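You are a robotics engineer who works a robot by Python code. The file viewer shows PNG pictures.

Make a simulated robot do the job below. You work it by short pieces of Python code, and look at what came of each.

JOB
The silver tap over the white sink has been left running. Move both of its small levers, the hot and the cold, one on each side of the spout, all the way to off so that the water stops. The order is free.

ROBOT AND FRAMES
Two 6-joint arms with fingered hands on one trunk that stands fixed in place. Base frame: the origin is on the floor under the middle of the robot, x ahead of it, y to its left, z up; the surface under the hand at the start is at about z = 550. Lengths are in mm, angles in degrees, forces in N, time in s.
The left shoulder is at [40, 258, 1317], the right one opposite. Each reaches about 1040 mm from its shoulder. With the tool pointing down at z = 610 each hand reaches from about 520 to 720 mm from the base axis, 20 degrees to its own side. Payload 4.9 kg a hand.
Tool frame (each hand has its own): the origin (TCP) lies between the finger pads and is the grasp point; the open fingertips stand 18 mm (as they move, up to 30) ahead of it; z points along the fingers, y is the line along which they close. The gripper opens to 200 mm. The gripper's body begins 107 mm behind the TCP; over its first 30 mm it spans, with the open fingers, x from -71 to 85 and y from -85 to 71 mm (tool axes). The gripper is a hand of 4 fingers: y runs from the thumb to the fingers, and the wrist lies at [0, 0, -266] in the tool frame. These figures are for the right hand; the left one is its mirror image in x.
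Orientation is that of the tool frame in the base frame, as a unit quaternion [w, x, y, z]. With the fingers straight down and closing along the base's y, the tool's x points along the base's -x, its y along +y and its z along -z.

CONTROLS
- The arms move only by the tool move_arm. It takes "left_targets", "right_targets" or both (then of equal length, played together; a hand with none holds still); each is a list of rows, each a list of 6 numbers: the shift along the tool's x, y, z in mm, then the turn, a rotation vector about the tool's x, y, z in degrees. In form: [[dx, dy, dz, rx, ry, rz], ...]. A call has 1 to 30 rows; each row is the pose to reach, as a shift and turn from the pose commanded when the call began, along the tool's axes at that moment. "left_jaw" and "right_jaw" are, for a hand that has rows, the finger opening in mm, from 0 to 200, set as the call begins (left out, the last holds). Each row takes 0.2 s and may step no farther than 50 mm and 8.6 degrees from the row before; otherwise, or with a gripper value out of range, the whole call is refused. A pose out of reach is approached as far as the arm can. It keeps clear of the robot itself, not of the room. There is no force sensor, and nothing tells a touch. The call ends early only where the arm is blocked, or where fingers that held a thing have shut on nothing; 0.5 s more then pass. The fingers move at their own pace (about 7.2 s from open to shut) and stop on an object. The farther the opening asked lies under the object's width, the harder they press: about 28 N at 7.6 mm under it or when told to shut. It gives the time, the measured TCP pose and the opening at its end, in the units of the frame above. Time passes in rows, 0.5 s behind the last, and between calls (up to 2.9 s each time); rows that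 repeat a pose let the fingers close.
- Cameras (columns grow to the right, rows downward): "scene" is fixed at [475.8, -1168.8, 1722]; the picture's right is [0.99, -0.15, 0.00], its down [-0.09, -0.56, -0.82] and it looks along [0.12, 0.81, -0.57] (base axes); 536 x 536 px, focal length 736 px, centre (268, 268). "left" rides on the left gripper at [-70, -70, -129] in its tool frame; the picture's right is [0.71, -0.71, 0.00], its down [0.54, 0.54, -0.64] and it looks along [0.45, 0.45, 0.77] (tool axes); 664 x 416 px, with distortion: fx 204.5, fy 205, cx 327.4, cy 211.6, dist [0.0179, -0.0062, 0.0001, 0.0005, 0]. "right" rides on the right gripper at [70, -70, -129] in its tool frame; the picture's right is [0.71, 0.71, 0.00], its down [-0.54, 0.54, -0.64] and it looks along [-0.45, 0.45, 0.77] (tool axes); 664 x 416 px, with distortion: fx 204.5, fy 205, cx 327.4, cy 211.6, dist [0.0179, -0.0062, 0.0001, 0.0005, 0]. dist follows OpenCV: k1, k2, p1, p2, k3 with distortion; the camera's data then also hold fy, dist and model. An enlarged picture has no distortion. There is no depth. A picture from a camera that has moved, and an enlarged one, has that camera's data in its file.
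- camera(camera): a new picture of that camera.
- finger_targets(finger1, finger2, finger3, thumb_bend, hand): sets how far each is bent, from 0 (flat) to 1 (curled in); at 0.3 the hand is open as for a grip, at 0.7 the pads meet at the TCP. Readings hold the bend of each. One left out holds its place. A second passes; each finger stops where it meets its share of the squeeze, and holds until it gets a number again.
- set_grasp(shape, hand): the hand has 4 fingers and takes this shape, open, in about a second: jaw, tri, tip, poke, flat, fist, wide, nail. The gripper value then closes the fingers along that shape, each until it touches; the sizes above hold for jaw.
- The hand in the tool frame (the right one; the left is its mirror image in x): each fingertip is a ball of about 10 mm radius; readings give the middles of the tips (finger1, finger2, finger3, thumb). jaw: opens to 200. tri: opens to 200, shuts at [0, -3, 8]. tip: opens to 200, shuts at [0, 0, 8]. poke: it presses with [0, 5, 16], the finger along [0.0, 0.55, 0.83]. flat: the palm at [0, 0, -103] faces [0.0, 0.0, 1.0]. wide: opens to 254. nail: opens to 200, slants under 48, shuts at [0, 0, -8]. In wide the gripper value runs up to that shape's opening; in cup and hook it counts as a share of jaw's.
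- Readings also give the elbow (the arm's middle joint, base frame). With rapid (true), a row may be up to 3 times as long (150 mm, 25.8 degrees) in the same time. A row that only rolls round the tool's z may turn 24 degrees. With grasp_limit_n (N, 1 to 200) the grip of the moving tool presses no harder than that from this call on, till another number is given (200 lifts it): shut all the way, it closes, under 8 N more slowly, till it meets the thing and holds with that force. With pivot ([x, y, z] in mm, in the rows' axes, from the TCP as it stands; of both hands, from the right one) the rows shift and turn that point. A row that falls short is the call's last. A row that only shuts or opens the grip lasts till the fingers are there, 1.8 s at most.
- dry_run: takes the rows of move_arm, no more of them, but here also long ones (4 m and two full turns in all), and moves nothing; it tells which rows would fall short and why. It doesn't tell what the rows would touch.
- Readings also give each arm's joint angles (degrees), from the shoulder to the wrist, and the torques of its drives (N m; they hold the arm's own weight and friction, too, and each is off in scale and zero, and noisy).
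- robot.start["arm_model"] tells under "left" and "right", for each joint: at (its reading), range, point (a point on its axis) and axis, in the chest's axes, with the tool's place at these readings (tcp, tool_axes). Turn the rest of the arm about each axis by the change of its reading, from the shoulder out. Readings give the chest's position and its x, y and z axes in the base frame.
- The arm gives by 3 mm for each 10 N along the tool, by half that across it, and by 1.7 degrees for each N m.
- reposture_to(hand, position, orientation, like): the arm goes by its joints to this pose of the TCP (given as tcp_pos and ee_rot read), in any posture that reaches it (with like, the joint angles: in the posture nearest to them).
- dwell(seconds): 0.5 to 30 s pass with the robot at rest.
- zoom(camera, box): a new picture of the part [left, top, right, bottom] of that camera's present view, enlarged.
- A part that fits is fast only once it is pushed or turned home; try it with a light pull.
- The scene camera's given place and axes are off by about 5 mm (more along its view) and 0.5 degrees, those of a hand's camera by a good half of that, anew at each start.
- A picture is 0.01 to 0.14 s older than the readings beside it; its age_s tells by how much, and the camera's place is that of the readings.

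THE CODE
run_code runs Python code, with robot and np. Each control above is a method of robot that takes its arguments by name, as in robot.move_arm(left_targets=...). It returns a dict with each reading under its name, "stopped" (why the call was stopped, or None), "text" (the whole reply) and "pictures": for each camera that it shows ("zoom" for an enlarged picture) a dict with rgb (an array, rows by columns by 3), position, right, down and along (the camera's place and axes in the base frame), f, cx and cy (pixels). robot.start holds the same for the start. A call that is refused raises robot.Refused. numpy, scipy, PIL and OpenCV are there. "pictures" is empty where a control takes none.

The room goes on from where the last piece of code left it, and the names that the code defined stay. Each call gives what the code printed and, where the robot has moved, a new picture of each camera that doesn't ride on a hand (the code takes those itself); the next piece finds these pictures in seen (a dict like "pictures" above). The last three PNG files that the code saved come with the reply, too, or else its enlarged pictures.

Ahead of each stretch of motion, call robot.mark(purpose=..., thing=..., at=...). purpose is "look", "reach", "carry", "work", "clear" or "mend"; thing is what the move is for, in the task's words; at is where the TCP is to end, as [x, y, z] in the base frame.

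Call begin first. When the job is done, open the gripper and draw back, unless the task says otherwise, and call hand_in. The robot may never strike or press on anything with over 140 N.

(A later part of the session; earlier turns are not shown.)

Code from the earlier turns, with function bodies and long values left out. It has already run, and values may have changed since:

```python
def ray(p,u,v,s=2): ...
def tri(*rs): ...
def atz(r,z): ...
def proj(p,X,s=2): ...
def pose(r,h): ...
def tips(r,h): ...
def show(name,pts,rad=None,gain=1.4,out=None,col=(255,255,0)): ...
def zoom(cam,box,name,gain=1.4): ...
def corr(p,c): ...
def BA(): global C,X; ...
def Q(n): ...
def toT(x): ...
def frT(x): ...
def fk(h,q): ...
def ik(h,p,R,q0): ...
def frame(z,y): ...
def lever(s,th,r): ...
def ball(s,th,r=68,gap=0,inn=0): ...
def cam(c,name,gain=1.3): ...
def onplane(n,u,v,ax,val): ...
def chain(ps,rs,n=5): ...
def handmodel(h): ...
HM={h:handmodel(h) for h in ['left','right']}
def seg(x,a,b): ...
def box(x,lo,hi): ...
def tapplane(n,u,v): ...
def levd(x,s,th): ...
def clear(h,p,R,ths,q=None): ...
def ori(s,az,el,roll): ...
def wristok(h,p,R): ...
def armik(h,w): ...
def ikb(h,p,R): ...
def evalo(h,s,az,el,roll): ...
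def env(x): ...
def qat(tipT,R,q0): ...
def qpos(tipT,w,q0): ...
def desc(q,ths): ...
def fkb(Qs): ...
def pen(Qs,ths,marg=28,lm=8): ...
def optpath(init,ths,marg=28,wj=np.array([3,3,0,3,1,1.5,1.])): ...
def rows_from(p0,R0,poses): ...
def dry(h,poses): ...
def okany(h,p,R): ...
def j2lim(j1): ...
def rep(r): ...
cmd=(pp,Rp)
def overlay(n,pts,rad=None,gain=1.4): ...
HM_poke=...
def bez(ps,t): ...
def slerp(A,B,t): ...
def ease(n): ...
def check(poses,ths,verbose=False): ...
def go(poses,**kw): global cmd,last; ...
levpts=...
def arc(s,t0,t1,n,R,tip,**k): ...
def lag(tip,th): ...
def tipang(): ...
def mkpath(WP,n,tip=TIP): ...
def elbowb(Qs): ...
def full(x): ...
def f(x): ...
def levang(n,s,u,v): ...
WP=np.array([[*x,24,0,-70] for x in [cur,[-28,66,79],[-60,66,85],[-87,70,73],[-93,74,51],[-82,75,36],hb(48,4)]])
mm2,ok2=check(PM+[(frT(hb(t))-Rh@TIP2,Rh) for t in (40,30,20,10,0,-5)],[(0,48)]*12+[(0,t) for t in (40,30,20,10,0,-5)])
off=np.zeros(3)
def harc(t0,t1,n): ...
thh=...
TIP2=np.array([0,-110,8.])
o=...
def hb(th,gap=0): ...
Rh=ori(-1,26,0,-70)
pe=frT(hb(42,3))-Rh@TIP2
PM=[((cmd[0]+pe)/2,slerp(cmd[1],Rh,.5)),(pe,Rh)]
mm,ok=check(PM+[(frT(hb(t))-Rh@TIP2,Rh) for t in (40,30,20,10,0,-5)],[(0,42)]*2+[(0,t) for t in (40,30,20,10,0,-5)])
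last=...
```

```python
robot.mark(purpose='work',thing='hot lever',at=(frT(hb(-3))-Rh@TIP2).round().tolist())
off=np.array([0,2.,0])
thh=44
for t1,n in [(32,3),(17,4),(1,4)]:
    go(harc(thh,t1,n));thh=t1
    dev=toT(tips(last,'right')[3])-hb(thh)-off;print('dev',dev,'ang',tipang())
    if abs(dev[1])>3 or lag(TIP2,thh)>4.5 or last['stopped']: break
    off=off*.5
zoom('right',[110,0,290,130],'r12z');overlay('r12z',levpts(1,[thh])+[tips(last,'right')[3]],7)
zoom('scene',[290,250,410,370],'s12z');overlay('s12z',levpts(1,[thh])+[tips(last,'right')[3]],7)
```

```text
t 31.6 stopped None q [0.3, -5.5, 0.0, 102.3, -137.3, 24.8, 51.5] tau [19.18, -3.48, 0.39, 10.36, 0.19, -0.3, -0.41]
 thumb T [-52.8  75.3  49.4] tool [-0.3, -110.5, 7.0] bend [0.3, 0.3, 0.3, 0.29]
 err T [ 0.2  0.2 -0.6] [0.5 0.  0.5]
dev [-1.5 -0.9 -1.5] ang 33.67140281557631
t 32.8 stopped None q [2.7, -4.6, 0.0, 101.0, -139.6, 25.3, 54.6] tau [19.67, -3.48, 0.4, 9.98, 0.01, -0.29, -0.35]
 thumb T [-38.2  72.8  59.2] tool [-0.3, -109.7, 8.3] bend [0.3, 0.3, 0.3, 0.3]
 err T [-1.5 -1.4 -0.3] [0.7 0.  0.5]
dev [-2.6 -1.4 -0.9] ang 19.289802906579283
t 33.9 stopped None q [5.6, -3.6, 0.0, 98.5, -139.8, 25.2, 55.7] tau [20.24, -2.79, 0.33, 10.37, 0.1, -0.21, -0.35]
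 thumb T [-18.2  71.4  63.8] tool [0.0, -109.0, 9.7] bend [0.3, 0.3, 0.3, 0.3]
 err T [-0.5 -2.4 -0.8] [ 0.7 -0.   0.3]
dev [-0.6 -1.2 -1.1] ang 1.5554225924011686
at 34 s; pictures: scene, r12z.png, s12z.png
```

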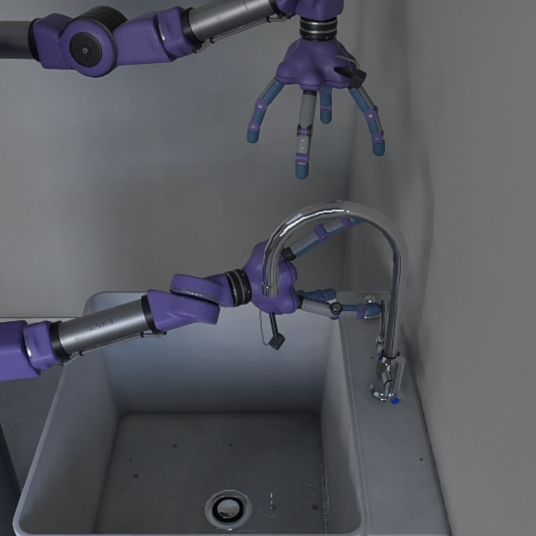

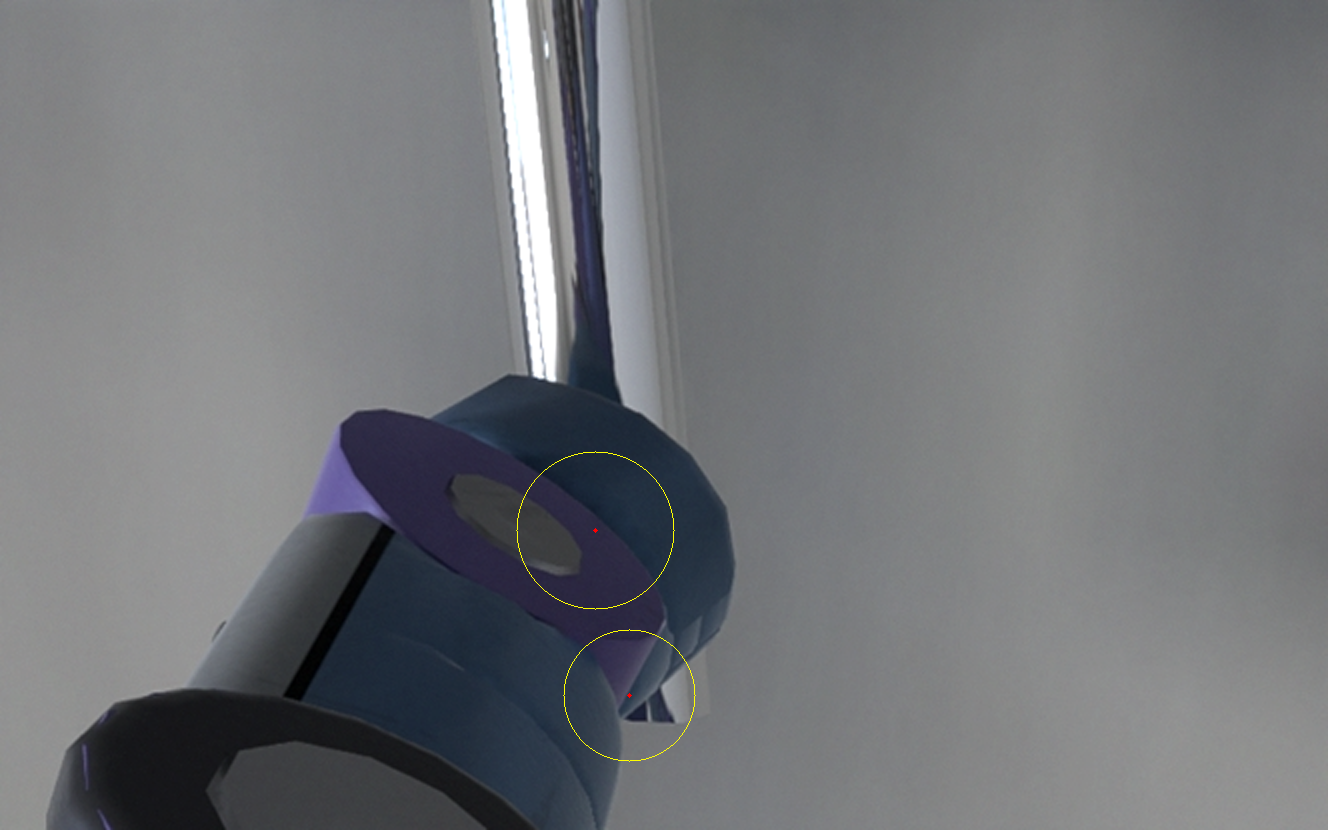

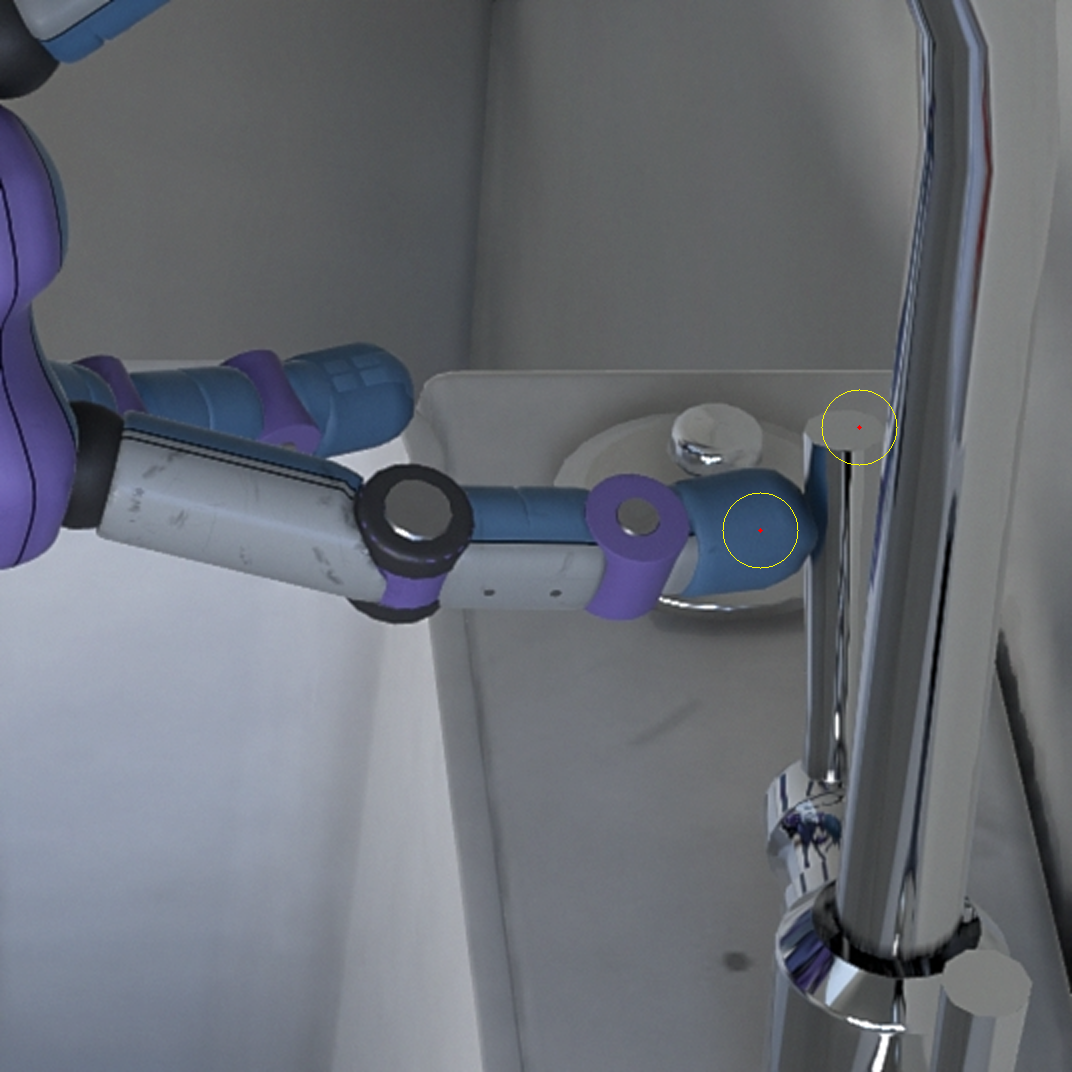

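```python
print(levang('s12z',1,844,430))
off=np.array([0,.5,0])
go(harc(thh,-5,3));thh=-5
print('lag',lag(TIP2,thh),'ang',tipang())
zoom('right',[110,0,290,130],'r13z');overlay('r13z',levpts(1,[0])+[tips(last,'right')[3]],7)
zoom('scene',[290,250,410,370],'s13z');overlay('s13z',levpts(1,[0])+levpts(-1,[0])+[tips(last,'right')[3]],7)
```

```text
(np.float64(1.108868360823886), np.float64(2.75))
t 35.1 stopped None q [6.4, -3.6, 0.0, 97.6, -140.5, 24.8, 56.3] tau [20.45, -2.34, -0.01, 9.71, 0.05, -0.28, -0.24]
 thumb T [-13.7  69.1  63.5] tool [-0.1, -111.1, 8.0] bend [0.3, 0.3, 0.3, 0.3]
 err T [-1.6 -1.5 -1.2] [1.  0.  0.2]
lag 2.6726072164262273 ang -2.5487893236147094
at 35 s; pictures: scene, r13z.png, s13z.png
```

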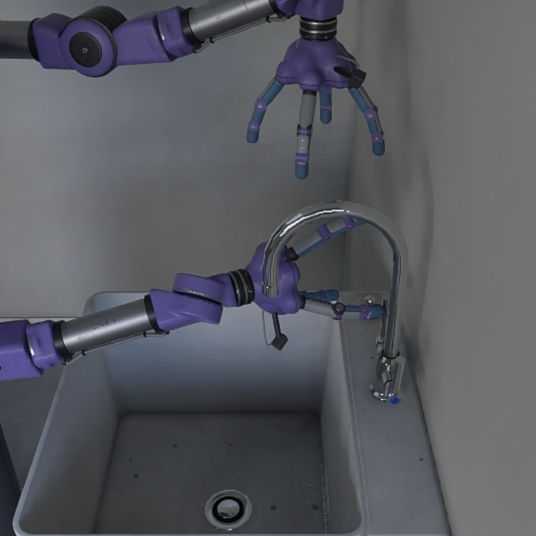

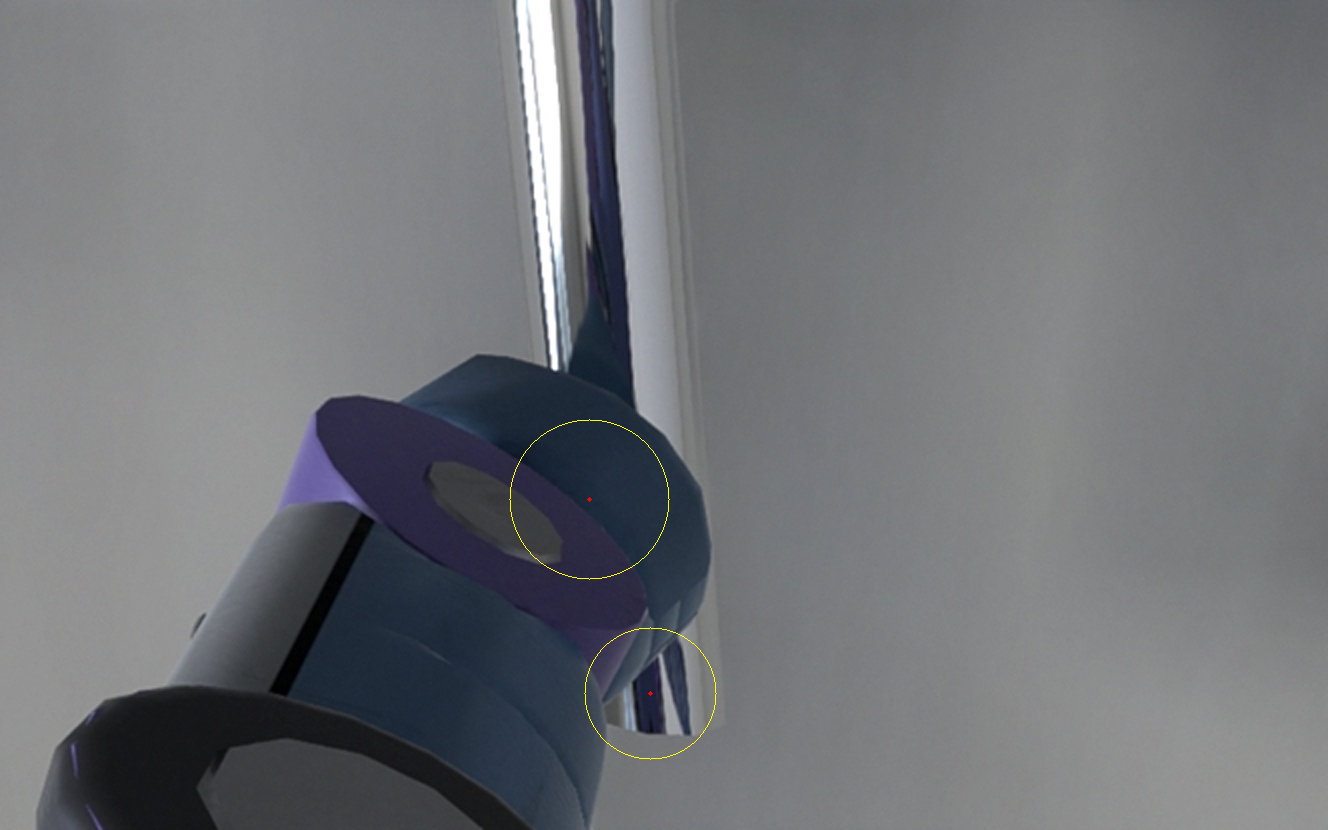

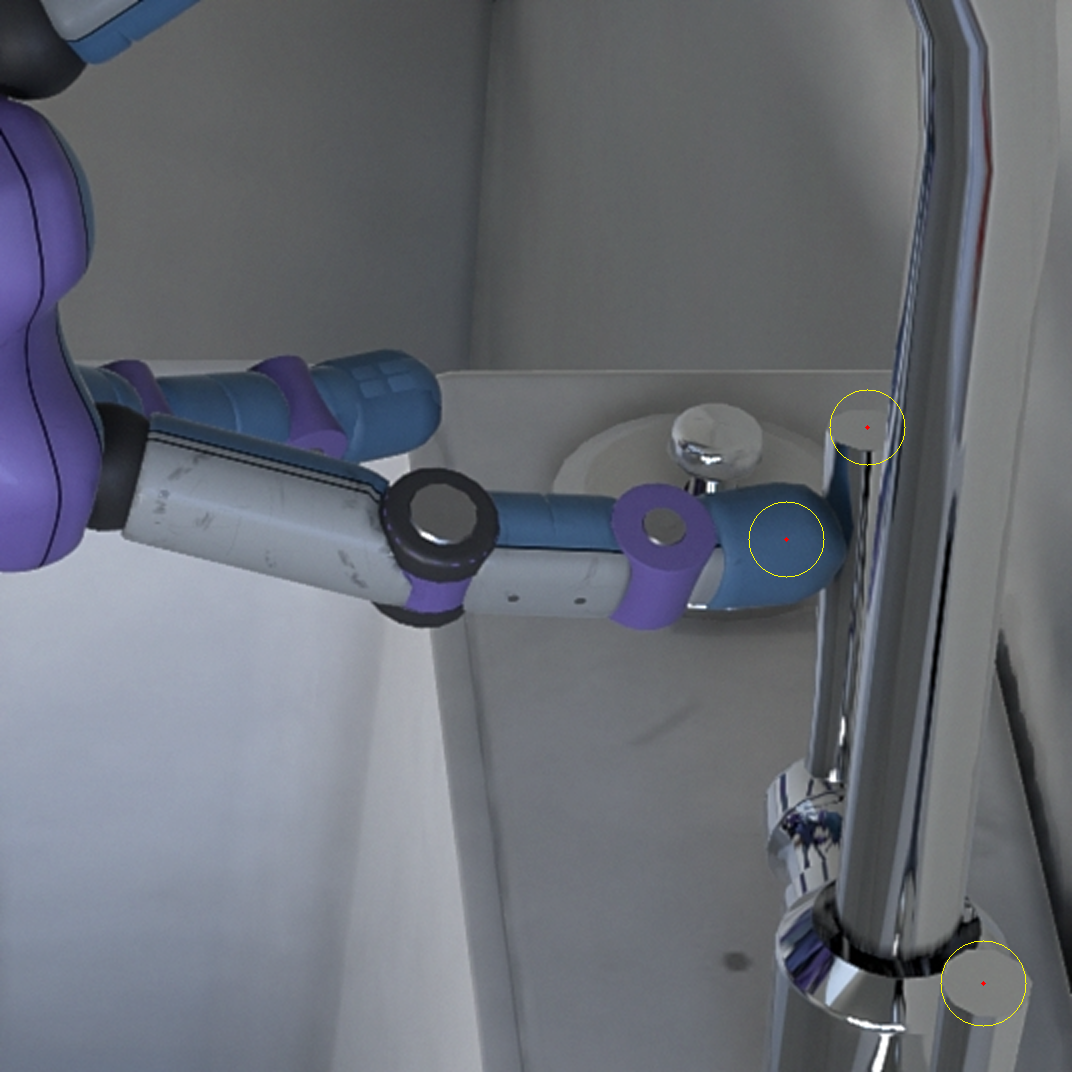

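```python
cur=toT(cmd[0]+cmd[1]@TIP2)
WP=np.array([[*cur,26,0,-70],[-45,73,60,26.5,0,-70],[-95,74,47,30,0,-70],[-145,75,35,35,0,-70]])
PR=mkpath(WP,9,TIP2)
mm,ok=check(PR,(0,0));print({k:round(v) for k,v in clear('right',*PR[-1],(0,0)).items()})
if ok and min(mm[k] for k in ['rim','deck','spout','plug','left','wall'])>20:
    robot.mark(purpose='clear',thing='hot lever',at=PR[-1][0].round().tolist())
    go(PR)
    zoom('scene',[335,285,435,415],'s14z');overlay('s14z',levpts(1,[0])+levpts(-1,[0]),7)
    zoom('scene',[170,250,450,536],'s15z')
    cam('right','r15');overlay('r15',levpts(1,[0])+levpts(-1,[0]),7)
```

```text
{'deck': 37.0, 'rim': 38.5, 'plug': 42.6, 'body': 51.6, 'spout': 33.1, 'stream': 30.3, 'lev_thumb': 23.7, 'lev_tip': -1.1, 'tip_env': 43.6, 'j2': 5.1}
every row is in reach
{'wall': 207, 'deck': 115, 'rim': 58, 'plug': 170, 'body': 147, 'spout': 80, 'stream': 32, 'left': 85, 'lev_hand': 192, 'lev_thumb': 150, 'lev_tip': 128, 'tip_env': 48}
t 37.3 stopped None q [-14.0, 0.8, 0.0, 114.1, -117.6, 31.6, 34.7] tau [11.47, -1.03, -0.13, 10.17, 0.21, 0.02, -0.29]
 thumb T [-144.9   74.4   34.9] tool [-0.3, -109.7, 8.1] bend [0.3, 0.3, 0.3, 0.3]
 err T [ 0.2 -0.9 -0.2] [-0.   0.1  0.1]
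at 37 s; pictures: scene, s14z.png, s15z.png, r15.png
```

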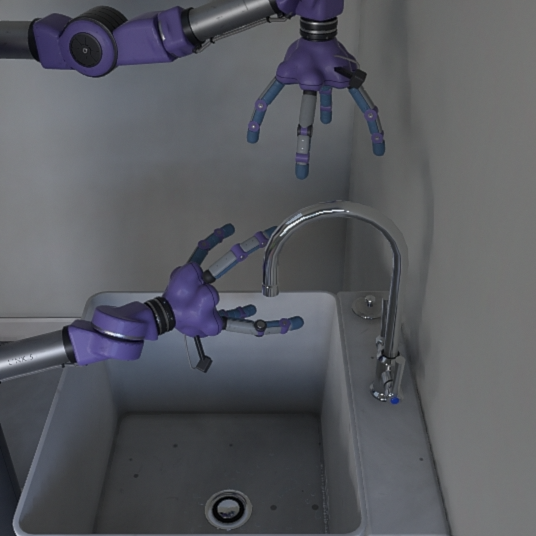

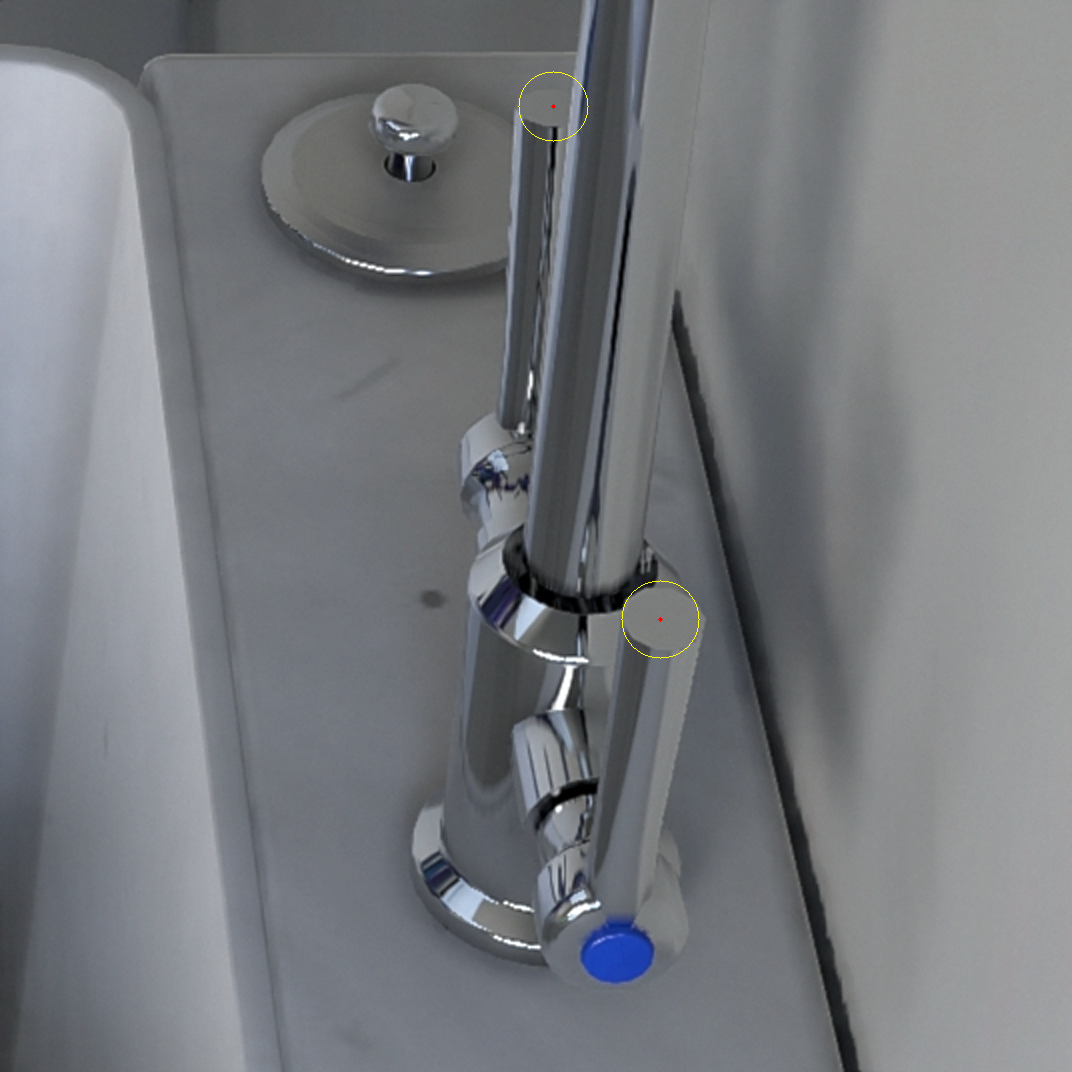

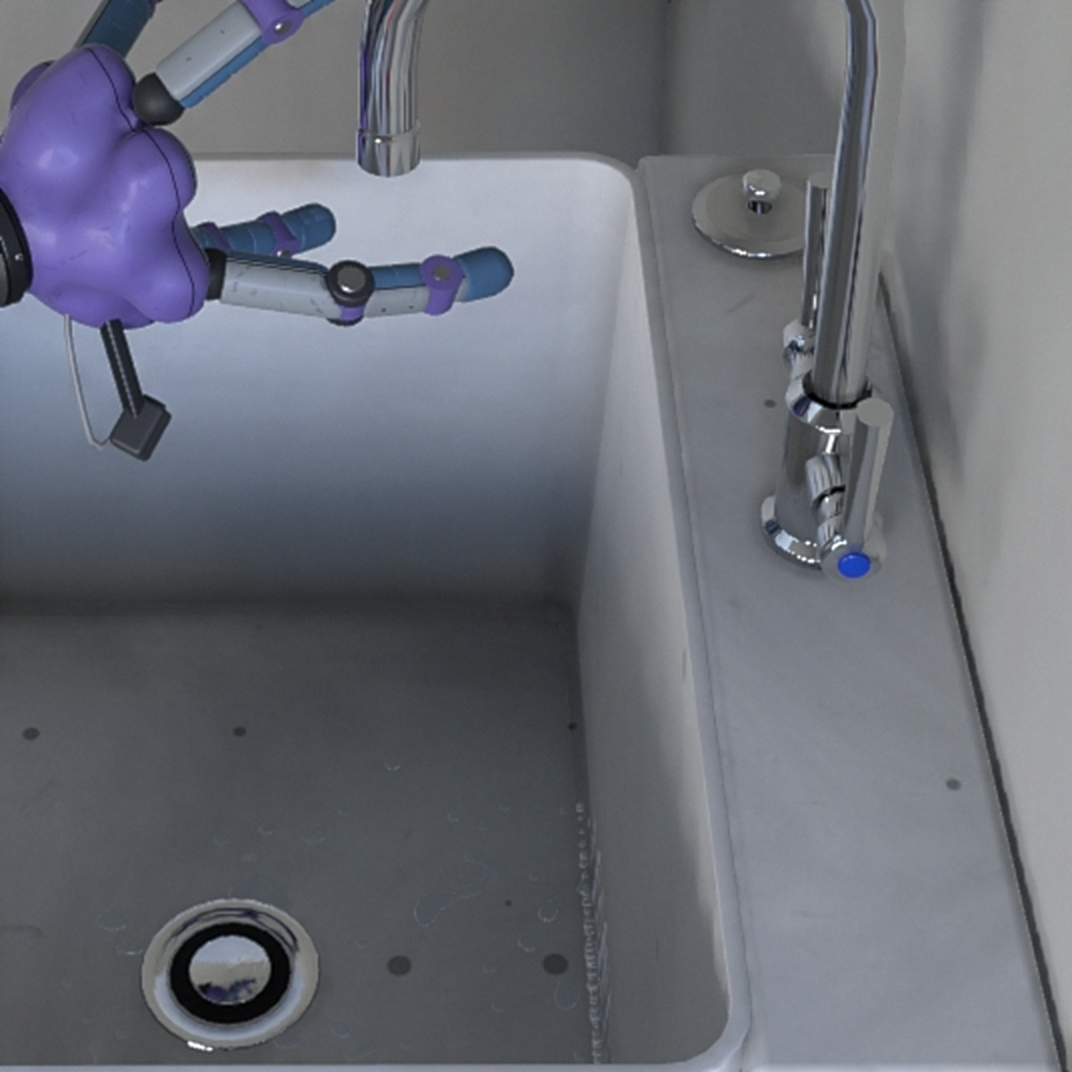

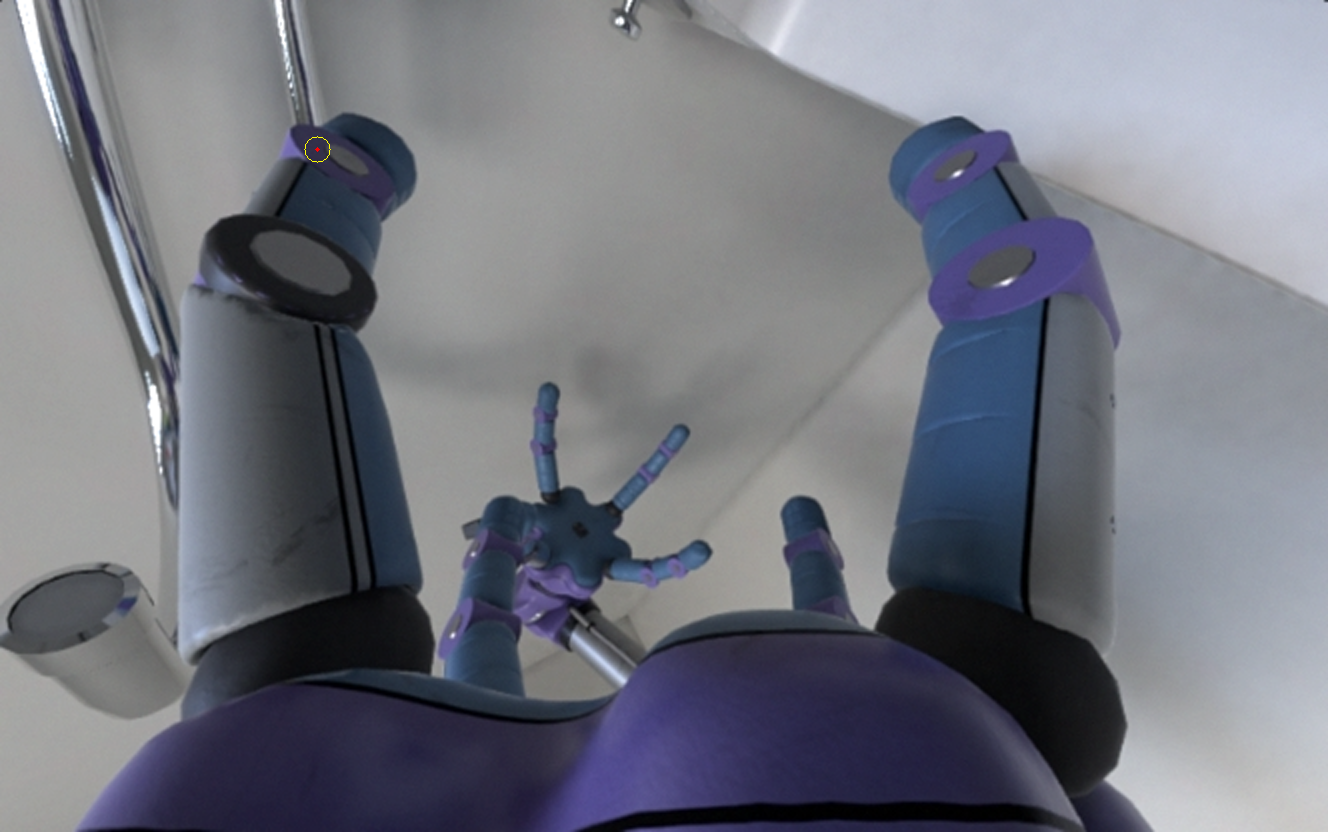

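Request:
hand_in()

```text
Handed in.
```

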